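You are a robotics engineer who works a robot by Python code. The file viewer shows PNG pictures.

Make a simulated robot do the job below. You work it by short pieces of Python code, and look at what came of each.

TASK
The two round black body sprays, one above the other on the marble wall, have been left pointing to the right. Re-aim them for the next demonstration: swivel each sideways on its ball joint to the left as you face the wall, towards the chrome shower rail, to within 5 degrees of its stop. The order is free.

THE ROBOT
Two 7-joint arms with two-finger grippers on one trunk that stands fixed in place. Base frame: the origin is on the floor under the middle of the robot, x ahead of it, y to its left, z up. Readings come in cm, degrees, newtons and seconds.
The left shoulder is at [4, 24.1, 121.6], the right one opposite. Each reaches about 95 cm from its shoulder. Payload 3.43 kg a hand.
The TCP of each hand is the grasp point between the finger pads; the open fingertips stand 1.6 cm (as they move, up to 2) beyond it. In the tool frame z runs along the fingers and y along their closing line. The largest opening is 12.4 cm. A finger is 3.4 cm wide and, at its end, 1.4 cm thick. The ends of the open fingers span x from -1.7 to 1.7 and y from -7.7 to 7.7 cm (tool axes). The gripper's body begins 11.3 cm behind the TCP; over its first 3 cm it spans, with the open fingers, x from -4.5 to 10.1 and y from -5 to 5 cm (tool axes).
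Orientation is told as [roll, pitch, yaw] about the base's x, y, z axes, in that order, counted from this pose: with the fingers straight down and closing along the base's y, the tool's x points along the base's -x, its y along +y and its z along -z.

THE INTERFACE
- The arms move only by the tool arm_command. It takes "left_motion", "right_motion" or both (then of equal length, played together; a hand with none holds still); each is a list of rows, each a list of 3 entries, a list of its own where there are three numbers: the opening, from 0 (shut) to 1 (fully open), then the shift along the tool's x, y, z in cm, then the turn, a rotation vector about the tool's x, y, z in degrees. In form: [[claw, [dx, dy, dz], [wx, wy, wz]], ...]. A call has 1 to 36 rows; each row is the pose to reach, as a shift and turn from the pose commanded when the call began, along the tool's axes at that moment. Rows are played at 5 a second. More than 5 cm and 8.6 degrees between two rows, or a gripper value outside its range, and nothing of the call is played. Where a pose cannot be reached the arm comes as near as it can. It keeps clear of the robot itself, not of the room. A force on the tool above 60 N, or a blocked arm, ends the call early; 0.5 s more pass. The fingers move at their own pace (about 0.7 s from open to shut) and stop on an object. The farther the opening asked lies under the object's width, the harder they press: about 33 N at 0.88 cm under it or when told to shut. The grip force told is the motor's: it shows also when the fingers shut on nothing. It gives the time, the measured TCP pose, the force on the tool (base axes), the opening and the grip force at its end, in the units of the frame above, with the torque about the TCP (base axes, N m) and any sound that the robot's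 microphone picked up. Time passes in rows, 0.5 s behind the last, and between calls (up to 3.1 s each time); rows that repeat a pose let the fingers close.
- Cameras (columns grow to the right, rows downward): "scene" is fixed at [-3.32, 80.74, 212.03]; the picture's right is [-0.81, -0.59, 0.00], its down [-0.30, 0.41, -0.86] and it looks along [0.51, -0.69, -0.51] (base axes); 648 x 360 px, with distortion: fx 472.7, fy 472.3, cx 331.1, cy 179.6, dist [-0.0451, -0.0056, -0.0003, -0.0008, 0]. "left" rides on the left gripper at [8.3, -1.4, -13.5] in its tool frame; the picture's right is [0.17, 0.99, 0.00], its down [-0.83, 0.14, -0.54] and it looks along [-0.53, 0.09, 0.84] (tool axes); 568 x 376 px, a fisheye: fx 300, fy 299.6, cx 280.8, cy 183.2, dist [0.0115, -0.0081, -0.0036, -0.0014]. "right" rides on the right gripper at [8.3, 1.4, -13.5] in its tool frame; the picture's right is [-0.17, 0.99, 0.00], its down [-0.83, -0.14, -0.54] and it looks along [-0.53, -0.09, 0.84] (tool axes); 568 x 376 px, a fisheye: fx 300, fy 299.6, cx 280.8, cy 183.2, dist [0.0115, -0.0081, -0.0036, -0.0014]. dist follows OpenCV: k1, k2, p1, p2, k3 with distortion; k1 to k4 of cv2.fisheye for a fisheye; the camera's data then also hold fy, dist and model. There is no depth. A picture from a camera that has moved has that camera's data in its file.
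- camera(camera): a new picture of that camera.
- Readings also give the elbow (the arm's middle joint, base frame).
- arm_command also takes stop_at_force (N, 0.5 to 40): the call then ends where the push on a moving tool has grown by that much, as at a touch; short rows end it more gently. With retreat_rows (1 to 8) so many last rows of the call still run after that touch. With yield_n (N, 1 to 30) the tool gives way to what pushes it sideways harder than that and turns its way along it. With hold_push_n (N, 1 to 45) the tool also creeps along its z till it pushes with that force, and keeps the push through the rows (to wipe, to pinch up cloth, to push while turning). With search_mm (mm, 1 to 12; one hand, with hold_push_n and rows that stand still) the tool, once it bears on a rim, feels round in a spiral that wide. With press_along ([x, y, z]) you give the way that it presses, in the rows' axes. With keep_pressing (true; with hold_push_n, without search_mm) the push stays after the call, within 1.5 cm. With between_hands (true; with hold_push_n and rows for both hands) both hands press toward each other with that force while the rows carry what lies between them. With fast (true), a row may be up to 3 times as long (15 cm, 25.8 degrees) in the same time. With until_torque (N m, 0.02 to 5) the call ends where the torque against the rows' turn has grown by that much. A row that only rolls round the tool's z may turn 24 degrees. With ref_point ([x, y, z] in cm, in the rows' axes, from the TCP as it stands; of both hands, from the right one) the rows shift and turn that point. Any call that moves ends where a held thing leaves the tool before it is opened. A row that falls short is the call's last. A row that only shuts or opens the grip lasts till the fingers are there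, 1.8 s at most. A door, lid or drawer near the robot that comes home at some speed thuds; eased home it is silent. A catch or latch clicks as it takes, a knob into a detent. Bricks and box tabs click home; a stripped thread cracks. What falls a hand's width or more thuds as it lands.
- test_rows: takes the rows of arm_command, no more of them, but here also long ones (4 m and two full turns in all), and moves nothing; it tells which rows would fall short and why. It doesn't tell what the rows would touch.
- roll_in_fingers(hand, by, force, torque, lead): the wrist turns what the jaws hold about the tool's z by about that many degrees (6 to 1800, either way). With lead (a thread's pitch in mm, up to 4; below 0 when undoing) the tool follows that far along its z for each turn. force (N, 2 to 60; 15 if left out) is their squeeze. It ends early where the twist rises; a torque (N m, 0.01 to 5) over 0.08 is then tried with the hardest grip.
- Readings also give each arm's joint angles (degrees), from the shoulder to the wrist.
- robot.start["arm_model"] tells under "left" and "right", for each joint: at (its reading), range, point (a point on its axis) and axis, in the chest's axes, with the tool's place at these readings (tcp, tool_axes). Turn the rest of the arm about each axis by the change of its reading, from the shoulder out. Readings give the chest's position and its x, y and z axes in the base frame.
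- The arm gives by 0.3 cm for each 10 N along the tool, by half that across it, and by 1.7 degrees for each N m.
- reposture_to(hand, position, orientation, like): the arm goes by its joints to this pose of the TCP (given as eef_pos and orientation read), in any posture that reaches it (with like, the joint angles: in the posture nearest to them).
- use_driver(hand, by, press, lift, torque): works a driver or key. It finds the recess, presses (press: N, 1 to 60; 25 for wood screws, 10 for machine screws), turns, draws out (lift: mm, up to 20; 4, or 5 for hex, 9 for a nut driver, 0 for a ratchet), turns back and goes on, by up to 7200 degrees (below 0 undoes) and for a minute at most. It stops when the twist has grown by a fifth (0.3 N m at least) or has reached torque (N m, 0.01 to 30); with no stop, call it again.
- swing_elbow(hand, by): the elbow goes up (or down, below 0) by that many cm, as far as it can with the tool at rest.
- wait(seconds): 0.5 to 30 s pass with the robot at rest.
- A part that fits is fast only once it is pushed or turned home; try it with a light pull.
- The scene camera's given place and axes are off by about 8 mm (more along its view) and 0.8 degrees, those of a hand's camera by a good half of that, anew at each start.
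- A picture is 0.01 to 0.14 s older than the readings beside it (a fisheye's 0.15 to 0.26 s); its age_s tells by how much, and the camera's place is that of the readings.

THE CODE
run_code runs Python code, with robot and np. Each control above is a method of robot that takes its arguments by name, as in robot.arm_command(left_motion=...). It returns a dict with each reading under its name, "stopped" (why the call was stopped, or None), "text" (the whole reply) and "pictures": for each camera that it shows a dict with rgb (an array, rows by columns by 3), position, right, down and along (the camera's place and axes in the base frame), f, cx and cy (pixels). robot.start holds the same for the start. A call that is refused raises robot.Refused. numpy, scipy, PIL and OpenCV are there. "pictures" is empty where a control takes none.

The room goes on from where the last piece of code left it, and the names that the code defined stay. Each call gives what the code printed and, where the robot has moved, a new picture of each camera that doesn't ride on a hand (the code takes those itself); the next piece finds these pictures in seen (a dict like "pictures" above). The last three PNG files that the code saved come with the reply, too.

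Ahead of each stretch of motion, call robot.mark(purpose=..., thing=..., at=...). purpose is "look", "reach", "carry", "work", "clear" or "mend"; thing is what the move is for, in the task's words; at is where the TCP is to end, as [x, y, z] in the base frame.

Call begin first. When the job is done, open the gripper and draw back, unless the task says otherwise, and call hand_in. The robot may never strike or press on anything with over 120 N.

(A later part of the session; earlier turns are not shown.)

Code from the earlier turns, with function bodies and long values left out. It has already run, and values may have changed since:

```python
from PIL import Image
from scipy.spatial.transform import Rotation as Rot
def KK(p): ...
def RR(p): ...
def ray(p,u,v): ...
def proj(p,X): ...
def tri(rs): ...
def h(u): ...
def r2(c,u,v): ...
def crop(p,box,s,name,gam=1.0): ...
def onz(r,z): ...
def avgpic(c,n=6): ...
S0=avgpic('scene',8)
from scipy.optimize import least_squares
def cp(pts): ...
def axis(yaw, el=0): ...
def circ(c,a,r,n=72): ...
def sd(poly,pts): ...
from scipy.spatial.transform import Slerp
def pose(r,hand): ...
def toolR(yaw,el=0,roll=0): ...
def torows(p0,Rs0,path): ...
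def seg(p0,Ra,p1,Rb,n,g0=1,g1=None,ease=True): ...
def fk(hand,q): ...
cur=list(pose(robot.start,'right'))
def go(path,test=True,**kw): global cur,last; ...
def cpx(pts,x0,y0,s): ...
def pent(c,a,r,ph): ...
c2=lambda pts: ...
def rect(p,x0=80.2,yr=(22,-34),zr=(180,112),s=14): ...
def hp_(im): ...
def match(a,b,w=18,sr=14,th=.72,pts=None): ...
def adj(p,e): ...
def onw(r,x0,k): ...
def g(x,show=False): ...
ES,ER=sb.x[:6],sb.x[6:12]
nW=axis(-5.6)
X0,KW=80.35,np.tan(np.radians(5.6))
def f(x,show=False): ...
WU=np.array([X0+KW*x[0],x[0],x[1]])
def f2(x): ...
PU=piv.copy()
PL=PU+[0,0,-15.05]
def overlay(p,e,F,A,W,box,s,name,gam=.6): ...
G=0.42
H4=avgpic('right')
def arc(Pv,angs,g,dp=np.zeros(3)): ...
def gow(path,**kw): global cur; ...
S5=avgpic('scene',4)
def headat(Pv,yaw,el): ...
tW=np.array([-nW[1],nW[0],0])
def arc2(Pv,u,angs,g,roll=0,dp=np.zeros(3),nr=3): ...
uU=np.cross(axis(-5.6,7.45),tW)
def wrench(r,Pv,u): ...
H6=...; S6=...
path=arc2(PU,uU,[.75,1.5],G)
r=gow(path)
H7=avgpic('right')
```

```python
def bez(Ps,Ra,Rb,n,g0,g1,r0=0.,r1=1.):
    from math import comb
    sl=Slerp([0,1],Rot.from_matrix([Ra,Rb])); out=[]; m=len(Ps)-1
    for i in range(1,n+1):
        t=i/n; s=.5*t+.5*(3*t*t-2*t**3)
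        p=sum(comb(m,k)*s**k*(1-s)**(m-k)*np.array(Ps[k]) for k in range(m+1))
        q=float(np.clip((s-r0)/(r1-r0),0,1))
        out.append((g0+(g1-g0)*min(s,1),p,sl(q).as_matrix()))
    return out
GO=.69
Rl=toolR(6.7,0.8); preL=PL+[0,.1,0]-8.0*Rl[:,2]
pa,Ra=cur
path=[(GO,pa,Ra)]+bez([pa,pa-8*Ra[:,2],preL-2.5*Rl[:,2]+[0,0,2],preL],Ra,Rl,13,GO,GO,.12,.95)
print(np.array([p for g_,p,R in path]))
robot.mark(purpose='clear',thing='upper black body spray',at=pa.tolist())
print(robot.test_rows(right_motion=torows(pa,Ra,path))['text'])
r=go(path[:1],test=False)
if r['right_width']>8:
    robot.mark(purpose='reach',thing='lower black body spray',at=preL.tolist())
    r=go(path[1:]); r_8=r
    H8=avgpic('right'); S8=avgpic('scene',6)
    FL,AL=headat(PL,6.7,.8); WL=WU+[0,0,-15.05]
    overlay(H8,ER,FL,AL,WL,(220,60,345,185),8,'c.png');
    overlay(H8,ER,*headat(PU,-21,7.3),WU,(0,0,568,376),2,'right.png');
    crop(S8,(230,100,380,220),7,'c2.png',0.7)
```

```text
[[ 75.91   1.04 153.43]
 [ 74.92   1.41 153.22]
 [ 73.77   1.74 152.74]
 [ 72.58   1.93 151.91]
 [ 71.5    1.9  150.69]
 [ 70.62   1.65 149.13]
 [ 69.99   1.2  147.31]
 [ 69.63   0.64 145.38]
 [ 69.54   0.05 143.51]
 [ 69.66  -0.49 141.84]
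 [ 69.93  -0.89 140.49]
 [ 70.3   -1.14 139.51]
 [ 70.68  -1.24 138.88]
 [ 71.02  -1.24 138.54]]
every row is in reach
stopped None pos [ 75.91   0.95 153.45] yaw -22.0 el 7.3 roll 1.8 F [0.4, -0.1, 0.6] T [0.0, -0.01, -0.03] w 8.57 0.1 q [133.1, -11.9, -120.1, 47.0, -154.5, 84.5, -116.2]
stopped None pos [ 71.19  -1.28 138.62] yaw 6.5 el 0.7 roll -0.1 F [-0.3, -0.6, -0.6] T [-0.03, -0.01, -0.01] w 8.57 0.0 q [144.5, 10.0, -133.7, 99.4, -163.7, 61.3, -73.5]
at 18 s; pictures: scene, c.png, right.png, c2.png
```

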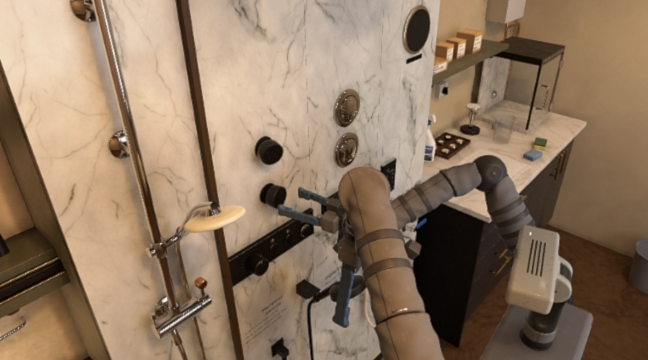

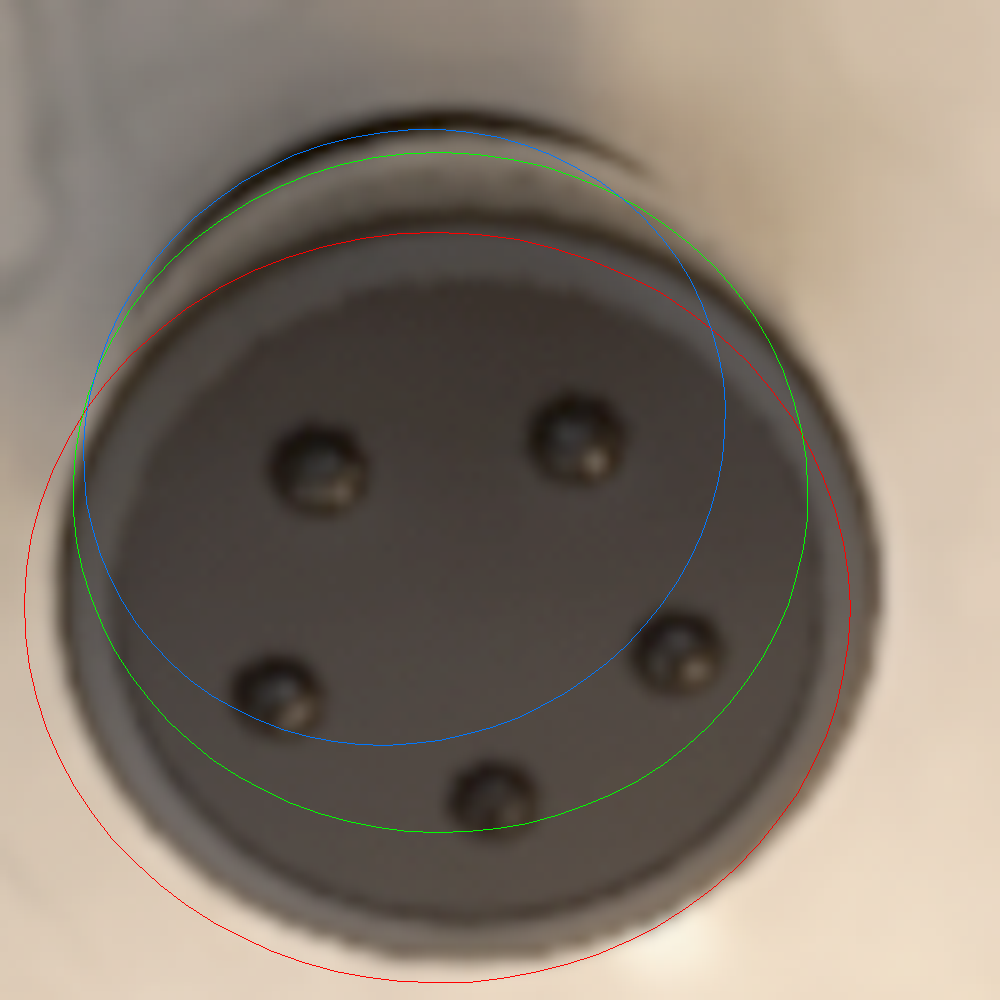

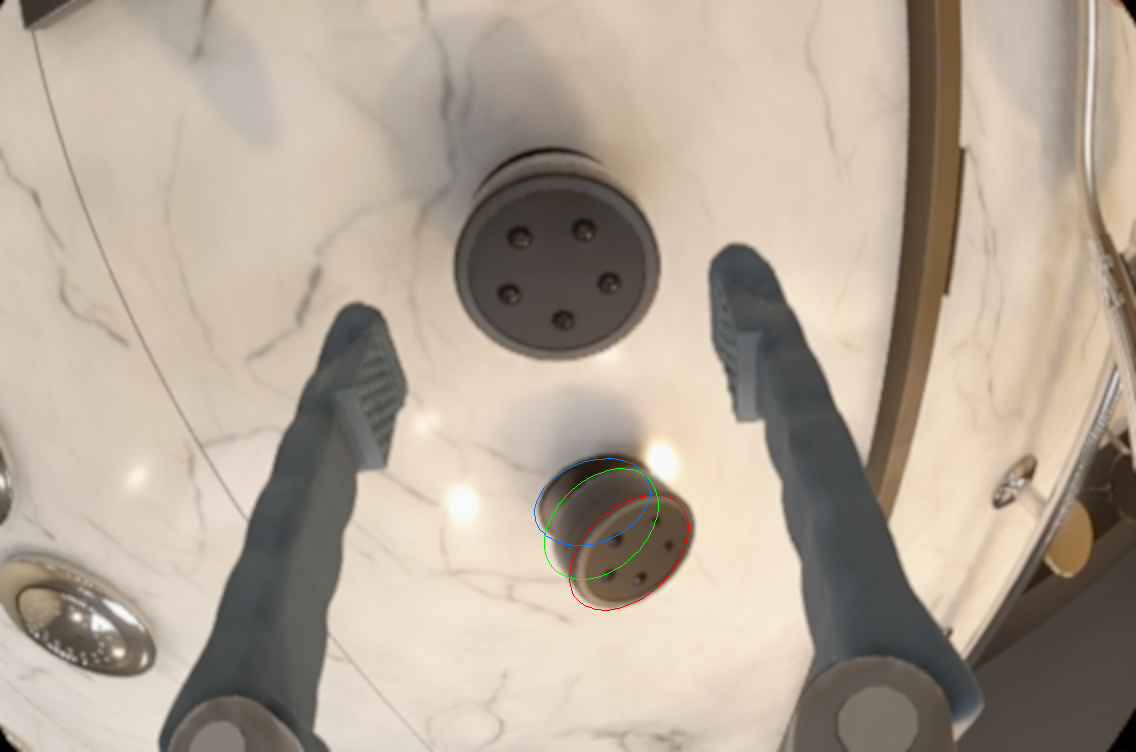

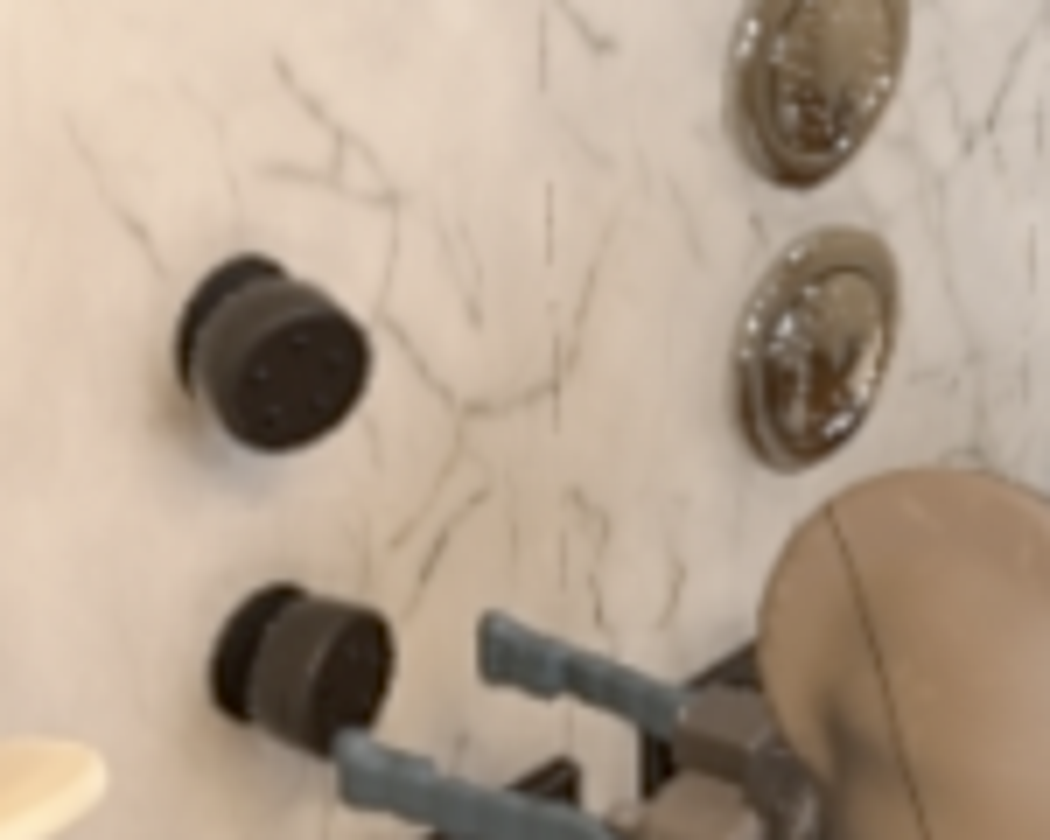

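```python
A8=adj(H8,ER)
noz8=c2([(319,470),(577,440),(678,653),(492,800),(277,697)])
inn8=c2([(470,278),(240,362),(116,610),(220,830),(480,921),(715,830),(826,610),(715,365)])
sil8=c2([(55,590),(95,750),(200,878),(330,945),(470,963),(620,935),(760,850),(855,720),(885,580)])
back8=c2([(200,235),(300,162),(450,133),(560,150)])
fl8=c2([(220,185),(330,125),(450,105),(560,122),(630,155)])
def f3(x):
    F=x[:3]; A=axis(x[3],x[4]); W=F+3.01*A+1.34*nW
    fc=circ(F,A,3.29); hd=np.r_[circ(F+2.65*A,A,3.28),fc]
    return np.r_[(proj(A8,pent(F-.04*A,A,1.69,x[5]))-noz8).ravel(),sd(proj(A8,circ(F-.16*A,A,2.81)),inn8),sd(proj(A8,fc),sil8),sd(proj(A8,hd),back8),sd(proj(A8,circ(W,nW,3.13)),fl8)]
s3=least_squares(f3,[*FL,6.7,.8,-2.18]); print(s3.x,np.abs(s3.fun).mean(), 'prior',FL)
print('pivot',s3.x[:3]+3.01*axis(*s3.x[3:5]), 'meas-cmd',pose(r_8,'right')[0]-cur[0])
```

```text
[ 75.94  -0.46 138.48   5.8   -0.55  -2.15] 0.2608119373376947 prior [ 75.97  -0.75 138.61]
pivot [ 78.93  -0.16 138.45] meas-cmd [ 0.17 -0.04  0.08]
at 18 s; pictures: none, as the robot has not moved
```

```python
cur[0]=pose(r_8,'right')[0]
Rl=toolR(6.2,0.0); tgt=s3.x[:3]-0.22*Rl[:,2]+0.2*Rl[:,1]+[0,0,.05]
robot.mark(purpose='reach',thing='lower black body spray',at=tgt.tolist())
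r=go(seg(cur[0],cur[1],tgt,Rl,6,GO,.63)+[(G,tgt,Rl)]*2); r_9=r
PL=tgt+3.15*Rl[:,2]; uL=np.array([0,0,1.])
wrench(r,PL,uL)
H9=avgpic('right')
Image.fromarray(np.hstack([crop(q,(180,70,380,250),4,None,.6) for q in (H4,H9)])).save('c.png')
```

```text
stopped None pos [ 75.62  -0.49 138.41] yaw 6.2 el -0.0 roll 0.1 F [-0.1, -4.1, -0.7] T [-0.03, 0.0, -0.11] w 6.15 29.0 q [139.3, 7.5, -133.3, 88.7, -160.7, 55.9, -75.9]
F tool [ 0.69 -4.07 -0.54] T pivot (tool) [-0.02 -0.02 -0.03] about u 0.02 left angle -11.8
at 21 s; pictures: scene, c.png
```

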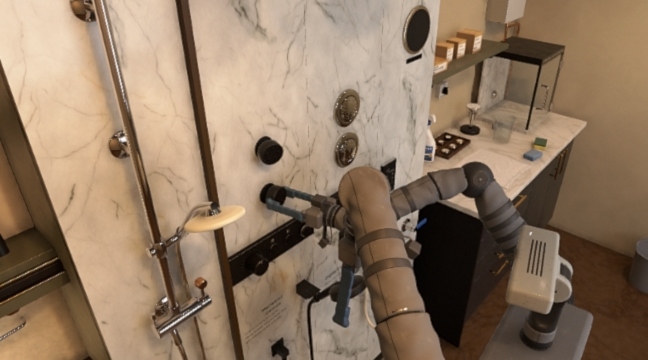

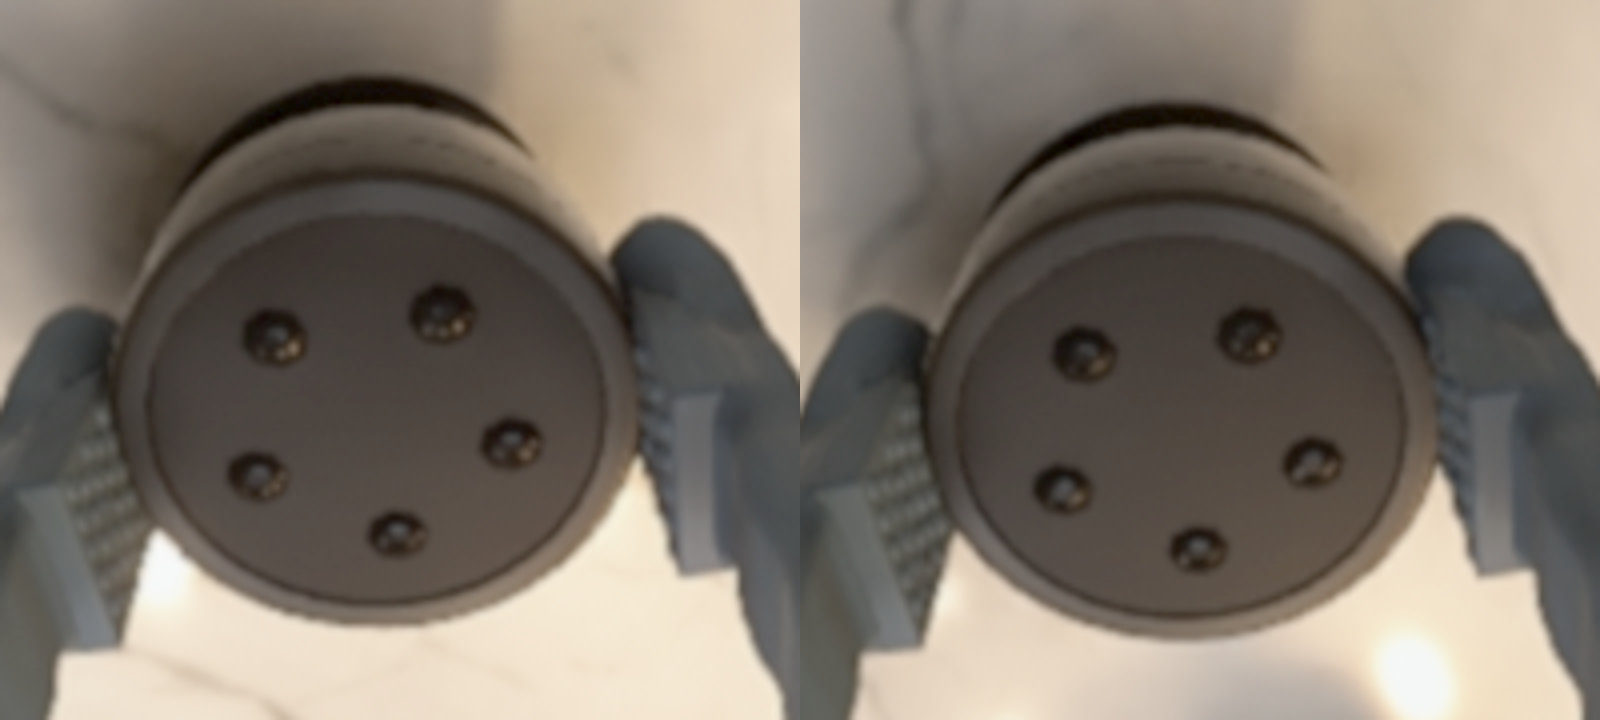

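```python
PL=cur[0]+3.25*cur[1][:,2]
path=arc2(PL,uL,[1.5,4,7.5,11,14.5,18,21,23.5,25.3,26.6,27.6,28.4],G,dp=np.array([0,-.07,0]))
robot.mark(purpose='work',thing='lower black body spray',at=path[-1][1].tolist())
r=gow(path,until_torque=0.9); r_10=r
if r:
    wrench(r,PL,uL)
    H10=avgpic('right'); S10=avgpic('scene',4)
    Image.fromarray(np.hstack([crop(q,(180,70,380,330),4,None,.6) for q in (H9,H10)])).save('c.png')
    crop(S10,(230,100,380,220),7,'c2.png',0.7)
```

```text
stopped None pos [ 75.74   0.99 138.35] yaw -21.5 el -0.1 roll -0.0 F [-3.2, -4.6, -0.1] T [-0.02, 0.03, 0.39] w 6.16 27.5 q [134.9, -12.7, -134.4, 66.1, -144.3, 84.5, -97.6]
F tool [ 0.11 -5.45 -1.29] T pivot (tool) [-0.57  0.02 -0.04] about u 0.57 left angle 15.9
at 23 s; pictures: scene, c.png, c2.png
```

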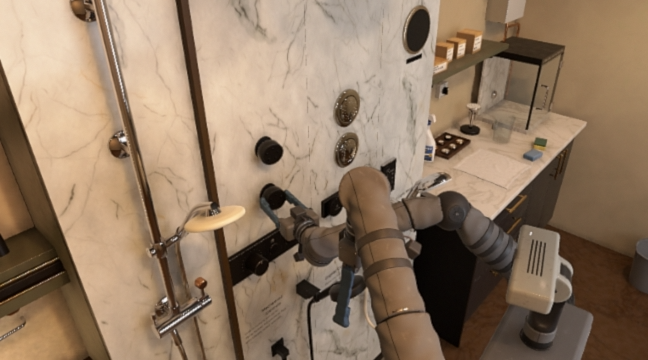

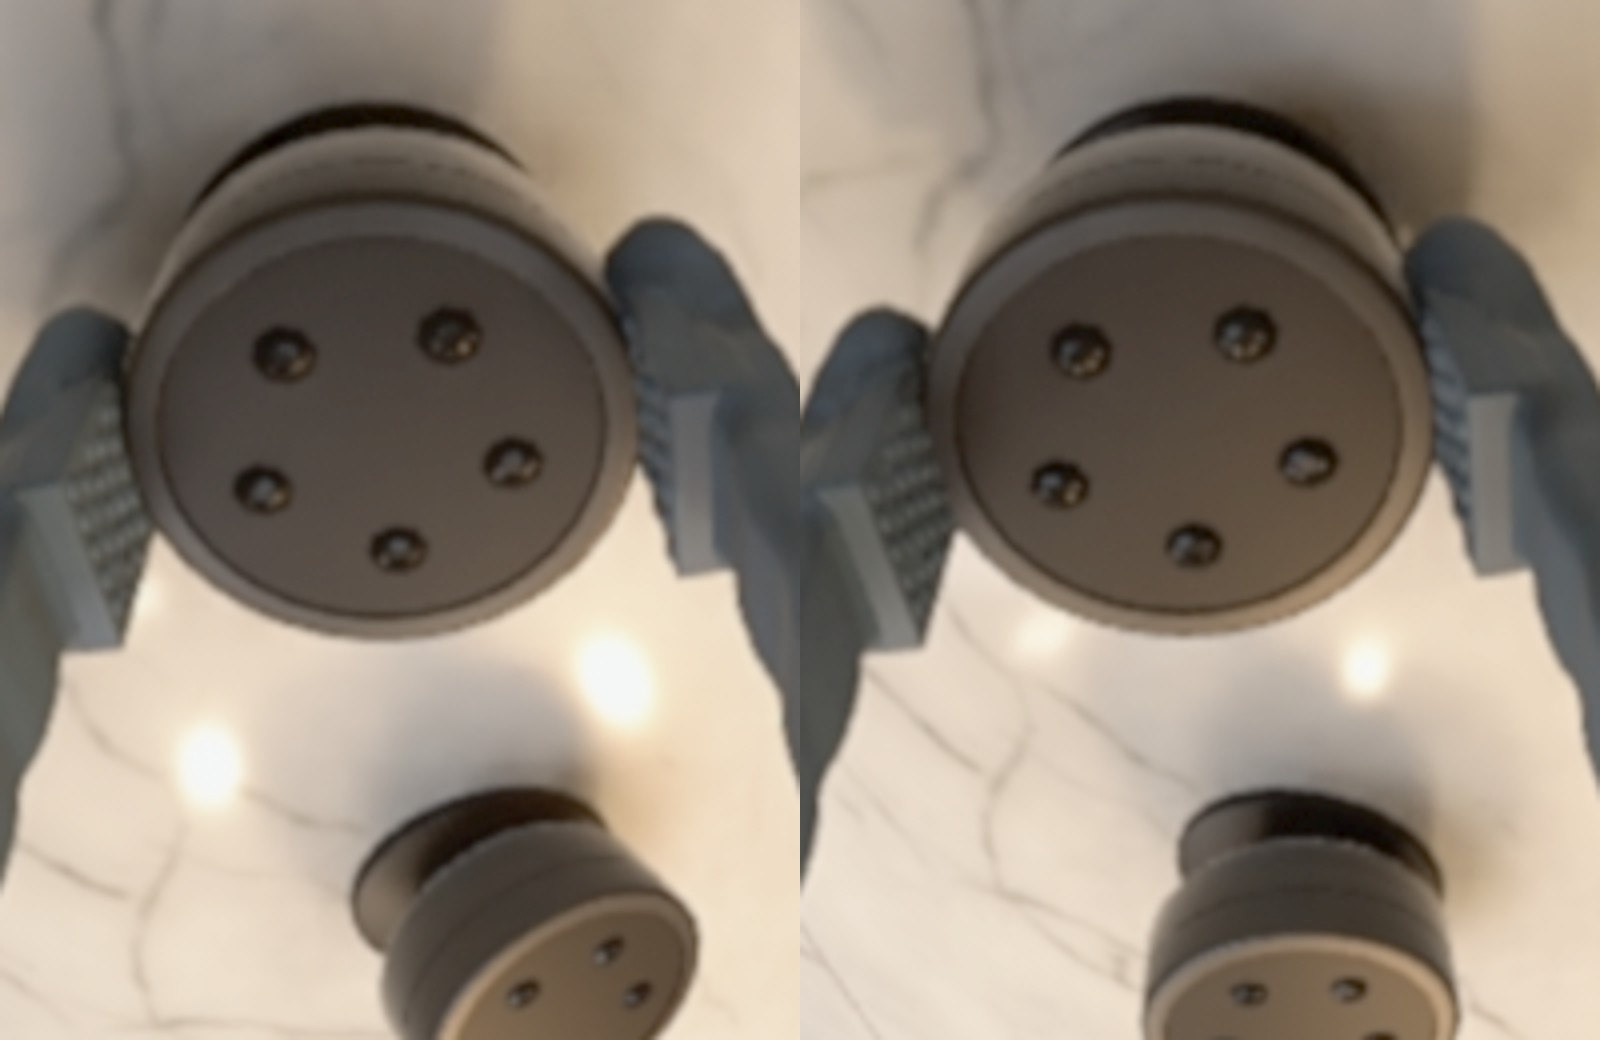

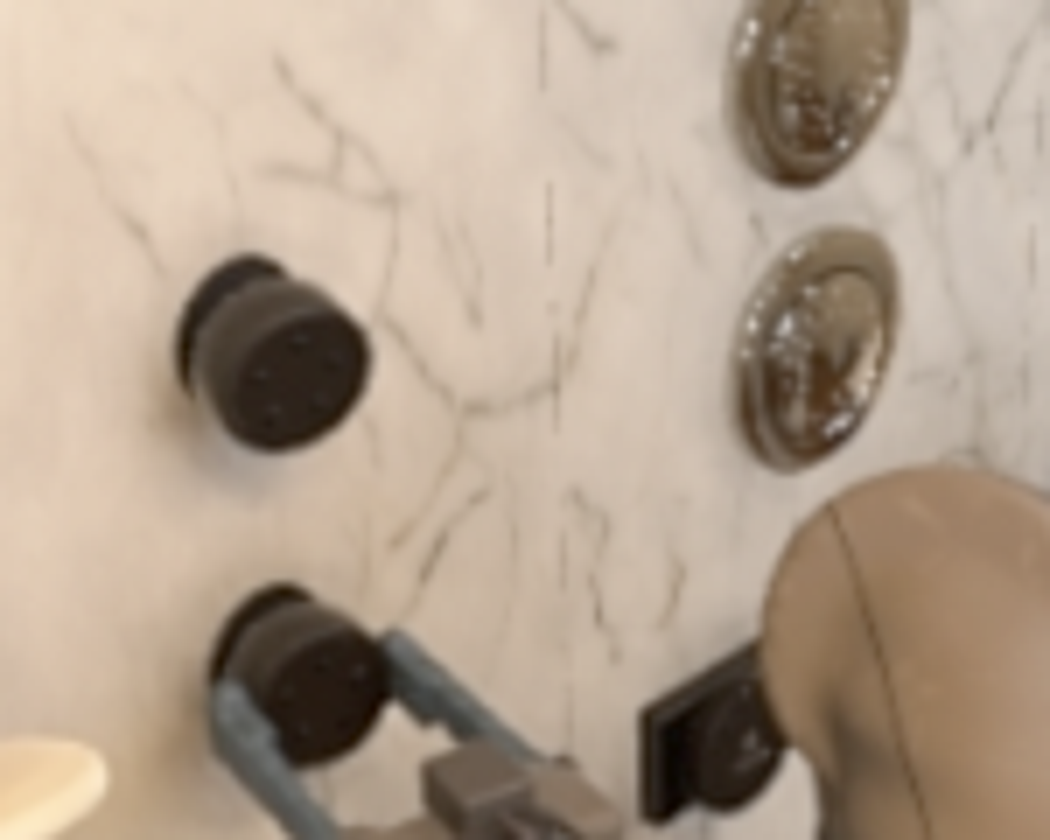

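```python
pa,Ra=cur; Re=toolR(-5,0); pe=np.array([62.5,1.0,139.0])
path=[(GO,pa,Ra)]+bez([pa,pa-8*Ra[:,2],pe],Ra,Re,9,GO,GO,.2,1)
path=[(min(1,GO+max(0,i-2)*.07),p,R) for i,(g_,p,R) in enumerate(path)]
robot.mark(purpose='clear',thing='lower black body spray',at=pe.tolist())
r=go(path); r_11=r
if r:
    H11=avgpic('right'); S11=avgpic('scene',6)
    crop(H11,(0,0,568,376),2,'right.png',.6)
    crop(H11,(210,50,350,280),6,'c.png',.55)
    crop(S11,(230,100,380,220),7,'c2.png',0.7)
```

```text
stopped None pos [ 62.4    1.06 138.83] yaw -4.8 el 0.0 roll -0.3 F [0.7, 0.3, -0.2] T [0.0, 0.01, 0.02] w 12.41 0.0 q [151.8, 2.6, -127.4, 106.8, -153.3, 84.2, -82.6]
at 27 s; pictures: scene, right.png, c.png, c2.png
```

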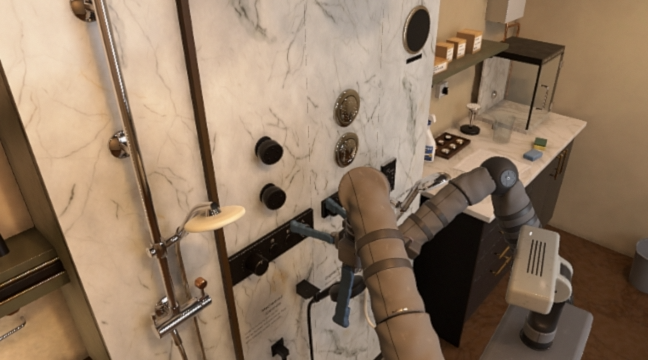

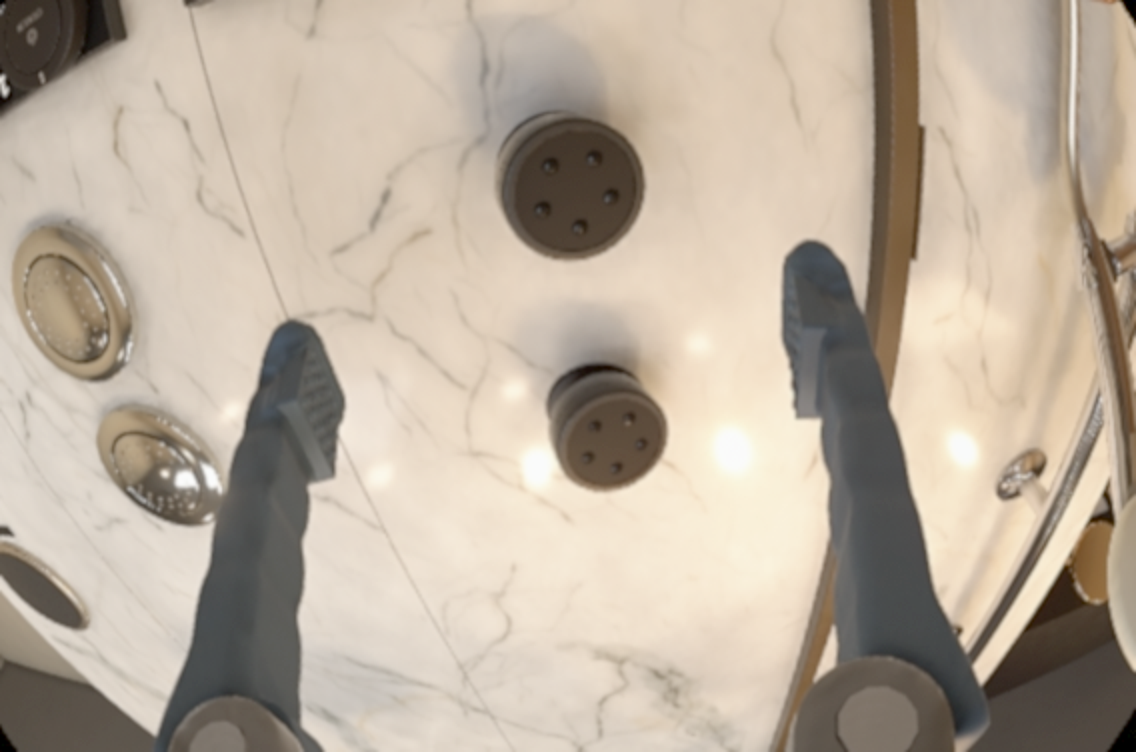

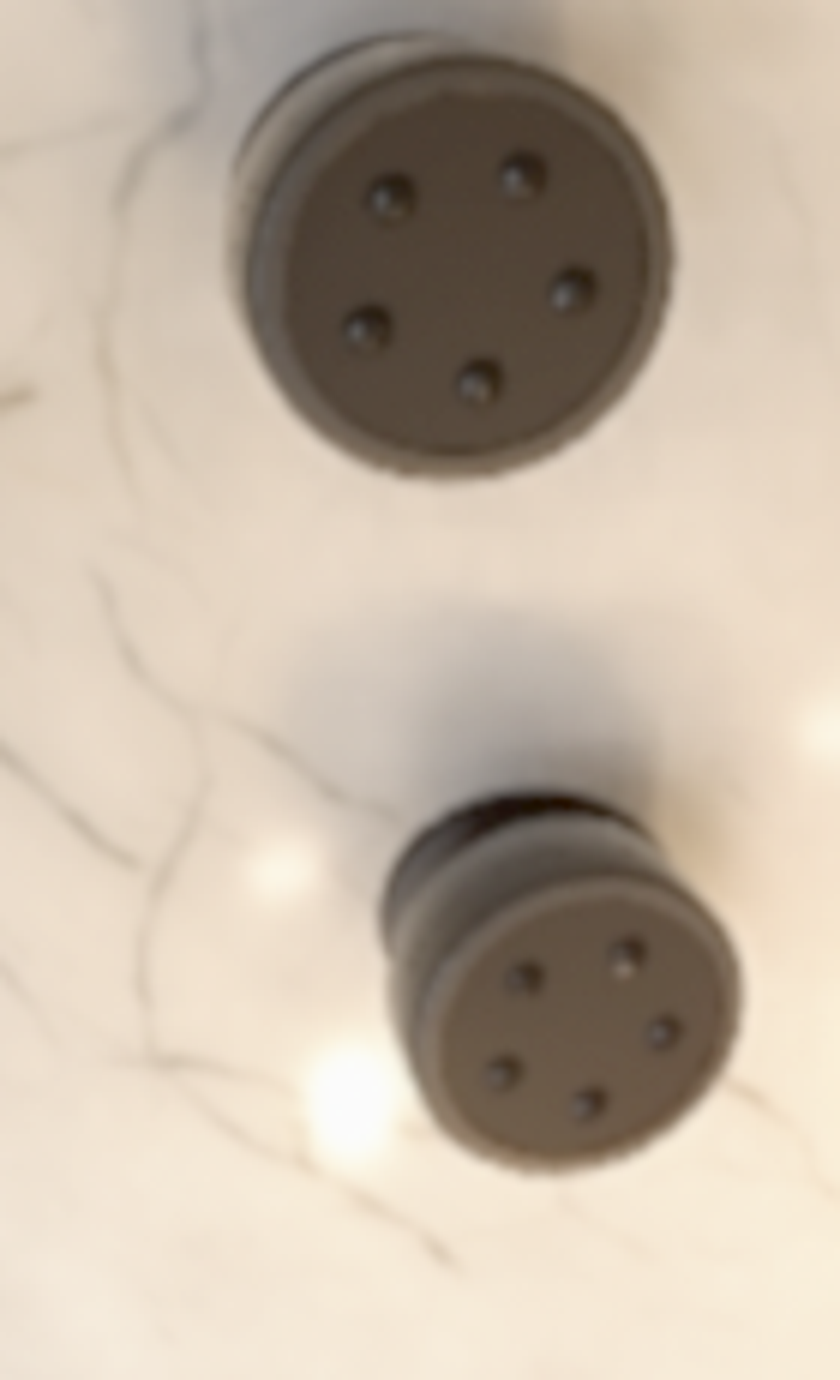

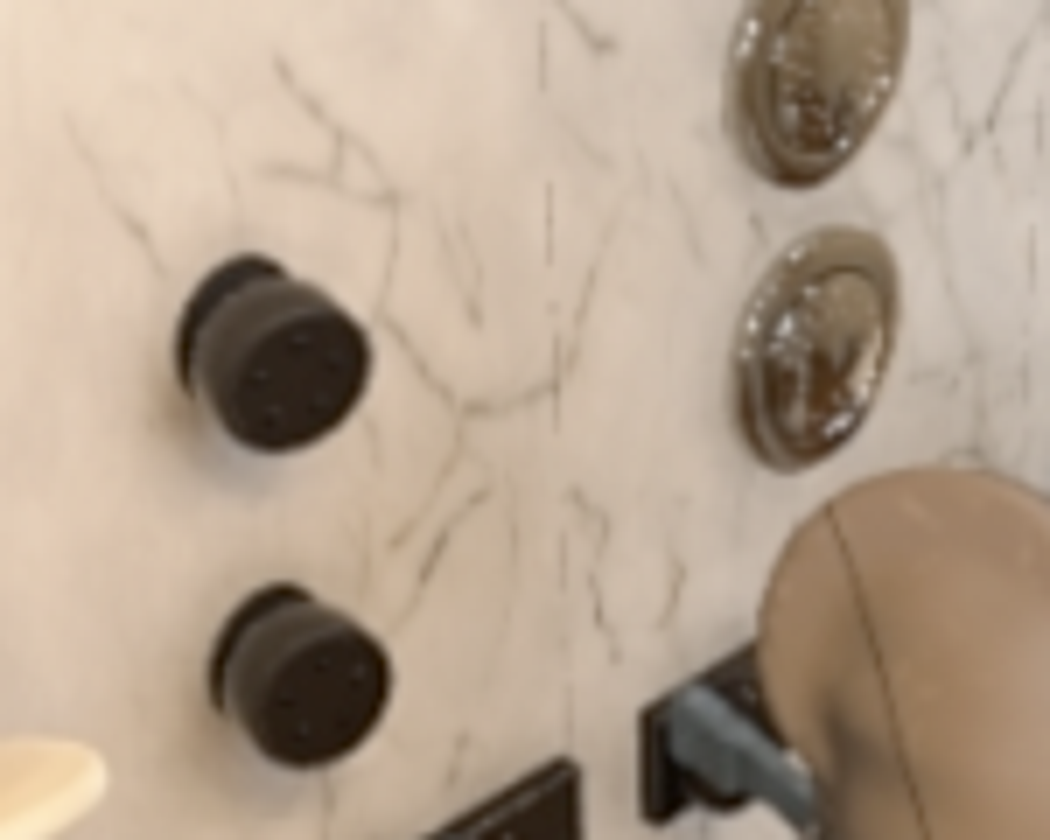

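```python
A11=adj(H11,ER); c3=lambda pts: cpx(pts,210,50,6)
E={'lower':dict(z=138.5,n=c3([(392,197),(523,175),(574,290),(480,381),(368,327)]),s=c3([(460,50),(600,105),(677,260),(615,405),(450,480),(310,425),(245,280),(310,120)]),f=c3([(250,135),(310,65),(400,31)]),b=c3([(226,240),(260,130),(330,62)])),
   'upper':dict(z=153.3,n=c3([(526,976),(627,956),(664,1031),(589,1104),(504,1072)]),s=c3([(700,905),(745,995),(690,1115),(560,1176),(455,1135),(418,1050),(480,925),(600,872)]),f=c3([(379,910),(430,830),(540,790),(630,815)]),b=c3([(388,980),(440,865),(560,815)]))}
for k,e in E.items():
    def f4(x):
        F=x[:3]; A=axis(x[3],x[4]); W=F+3.01*A+1.34*nW; fc=circ(F,A,3.29); hd=np.r_[circ(F+2.65*A,A,3.28),fc]
        return np.r_[(proj(A11,pent(F-.04*A,A,1.69,x[5]))-e['n']).ravel(),sd(proj(A11,fc),e['s']),sd(proj(A11,hd),e['b']),sd(proj(A11,circ(W,nW,3.13)),e['f'])]
    s4=least_squares(f4,[76,.7,e['z'],-10,3,-2.18]); print(k,'left of normal %.1f, down %.1f'%(-5.6-s4.x[3],s4.x[4]),s4.x[:3],np.abs(s4.fun).mean())
```

```text
lower left of normal 11.5, down 0.4 [ 75.92   0.84 138.53] 0.2369792063771381
upper left of normal 13.8, down 7.4 [ 75.99   0.9  153.27] 0.32772390687210473
at 27 s; pictures: none, as the robot has not moved
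```

```python
S12=avgpic('scene',10)
row=lambda ps,box: np.hstack([np.array(crop(q,box,12,None,.5)) for q in ps])
Image.fromarray(np.vstack([row([S0,S5,S6,S12],(252,133,288,168)),row([S0,S0,S10,S12],(255,179,291,214))])).save('c.png')
def edge(p,u,v0,v1):
    g=p['rgb'][v0:v1,u].astype(float).mean(1); th=(g[:2].mean()+g[-2:].mean())/2; i=np.argmax(g>th); return v0+i-1+(th-g[i-1])/(g[i]-g[i-1])
for nm,p in (('up 9.5',S5),('up stop',S6),('up end',S12)): print(nm,np.array([edge(p,u,157,168) for u in range(271,279)]))
for nm,p in (('lo stop',S10),('lo end',S12)): print(nm,np.array([edge(p,u,202,213) for u in range(274,282)]))
# same fit method applied to the position of the face: at the stop (gripped) and now, against wall veins
ra,rb=rect(adj(H10,ER),X0,s=8),rect(A11,X0,s=8)
mm,_=match(ra,rb,w=12,th=.7)
dv=np.array([onw(ray(A11,*b),X0,KW)-onw(ray(adj(H10,ER),*a),X0,KW) for a,b in mm.values()]); print(len(dv),np.median(dv,0))
A10=adj(H10,ER); n10=cpx([(1081-800,350),(1245-800,334),(1308-800,461),(1194-800,546),(1059-800,485)],180,70,4)
s5=least_squares(lambda x:(proj(A10,pent(x[:3]-.04*axis(-21,0),axis(-21,0),1.69,x[3]))-n10).ravel(),[76,.8,138.5,-2.18]); print('lower face at stop',s5.x,np.abs(s5.fun).mean())
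s5=least_squares(lambda x:(proj(A11,pent(x[:3]-.04*axis(-21,0),axis(-21,0),1.69,x[3]))-E['lower']['n']).ravel(),[76,.8,138.5,-2.18]); print('lower face now',s5.x,np.abs(s5.fun).mean())
```

```text
up 9.5 [163.05 163.33 163.02 162.67 162.4  161.78 161.18 160.42]
up stop [163.99 163.81 163.55 163.08 162.56 161.85 161.2  160.39]
up end [164.06 163.8  163.51 163.04 162.56 161.84 161.22 160.45]
lo stop [209.34 209.23 208.87 208.43 208.04 207.43 206.85 205.98]
lo end [209.33 209.21 208.84 208.41 208.02 207.4  206.83 205.95]
22 [-0.   -0.01  0.09]
lower face at stop [ 76.07   0.94 138.45  -2.15] 0.11478656142954832
lower face now [ 75.79   0.86 138.5   -2.15] 0.08079769292994285
at 27 s; pictures: c.png
```

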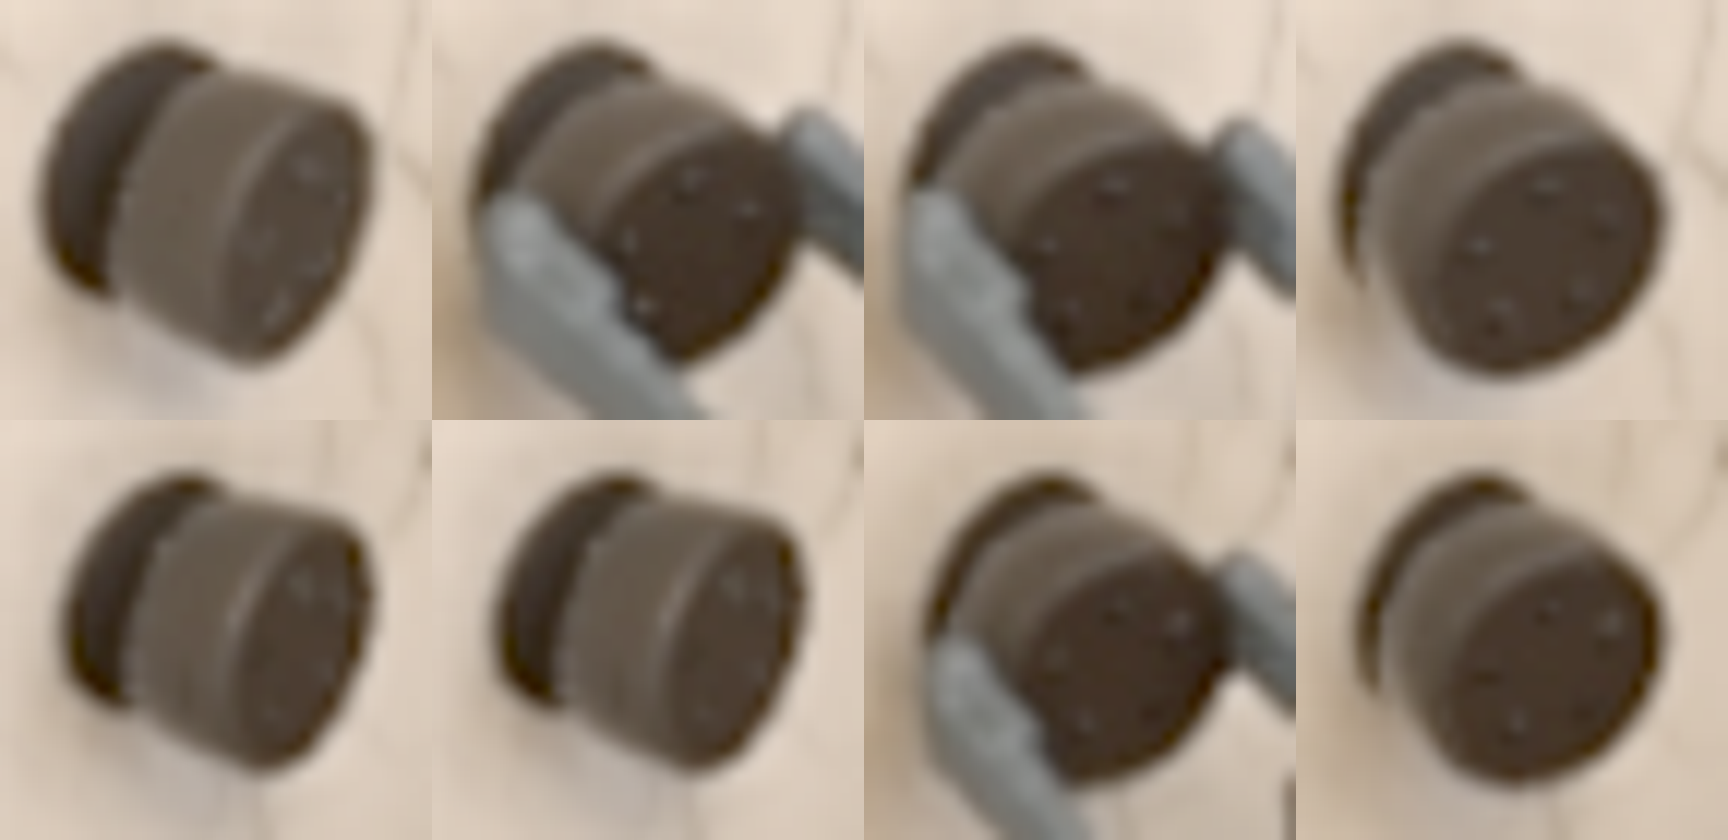

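Request:
hand_in()

```text
Handed in.
```

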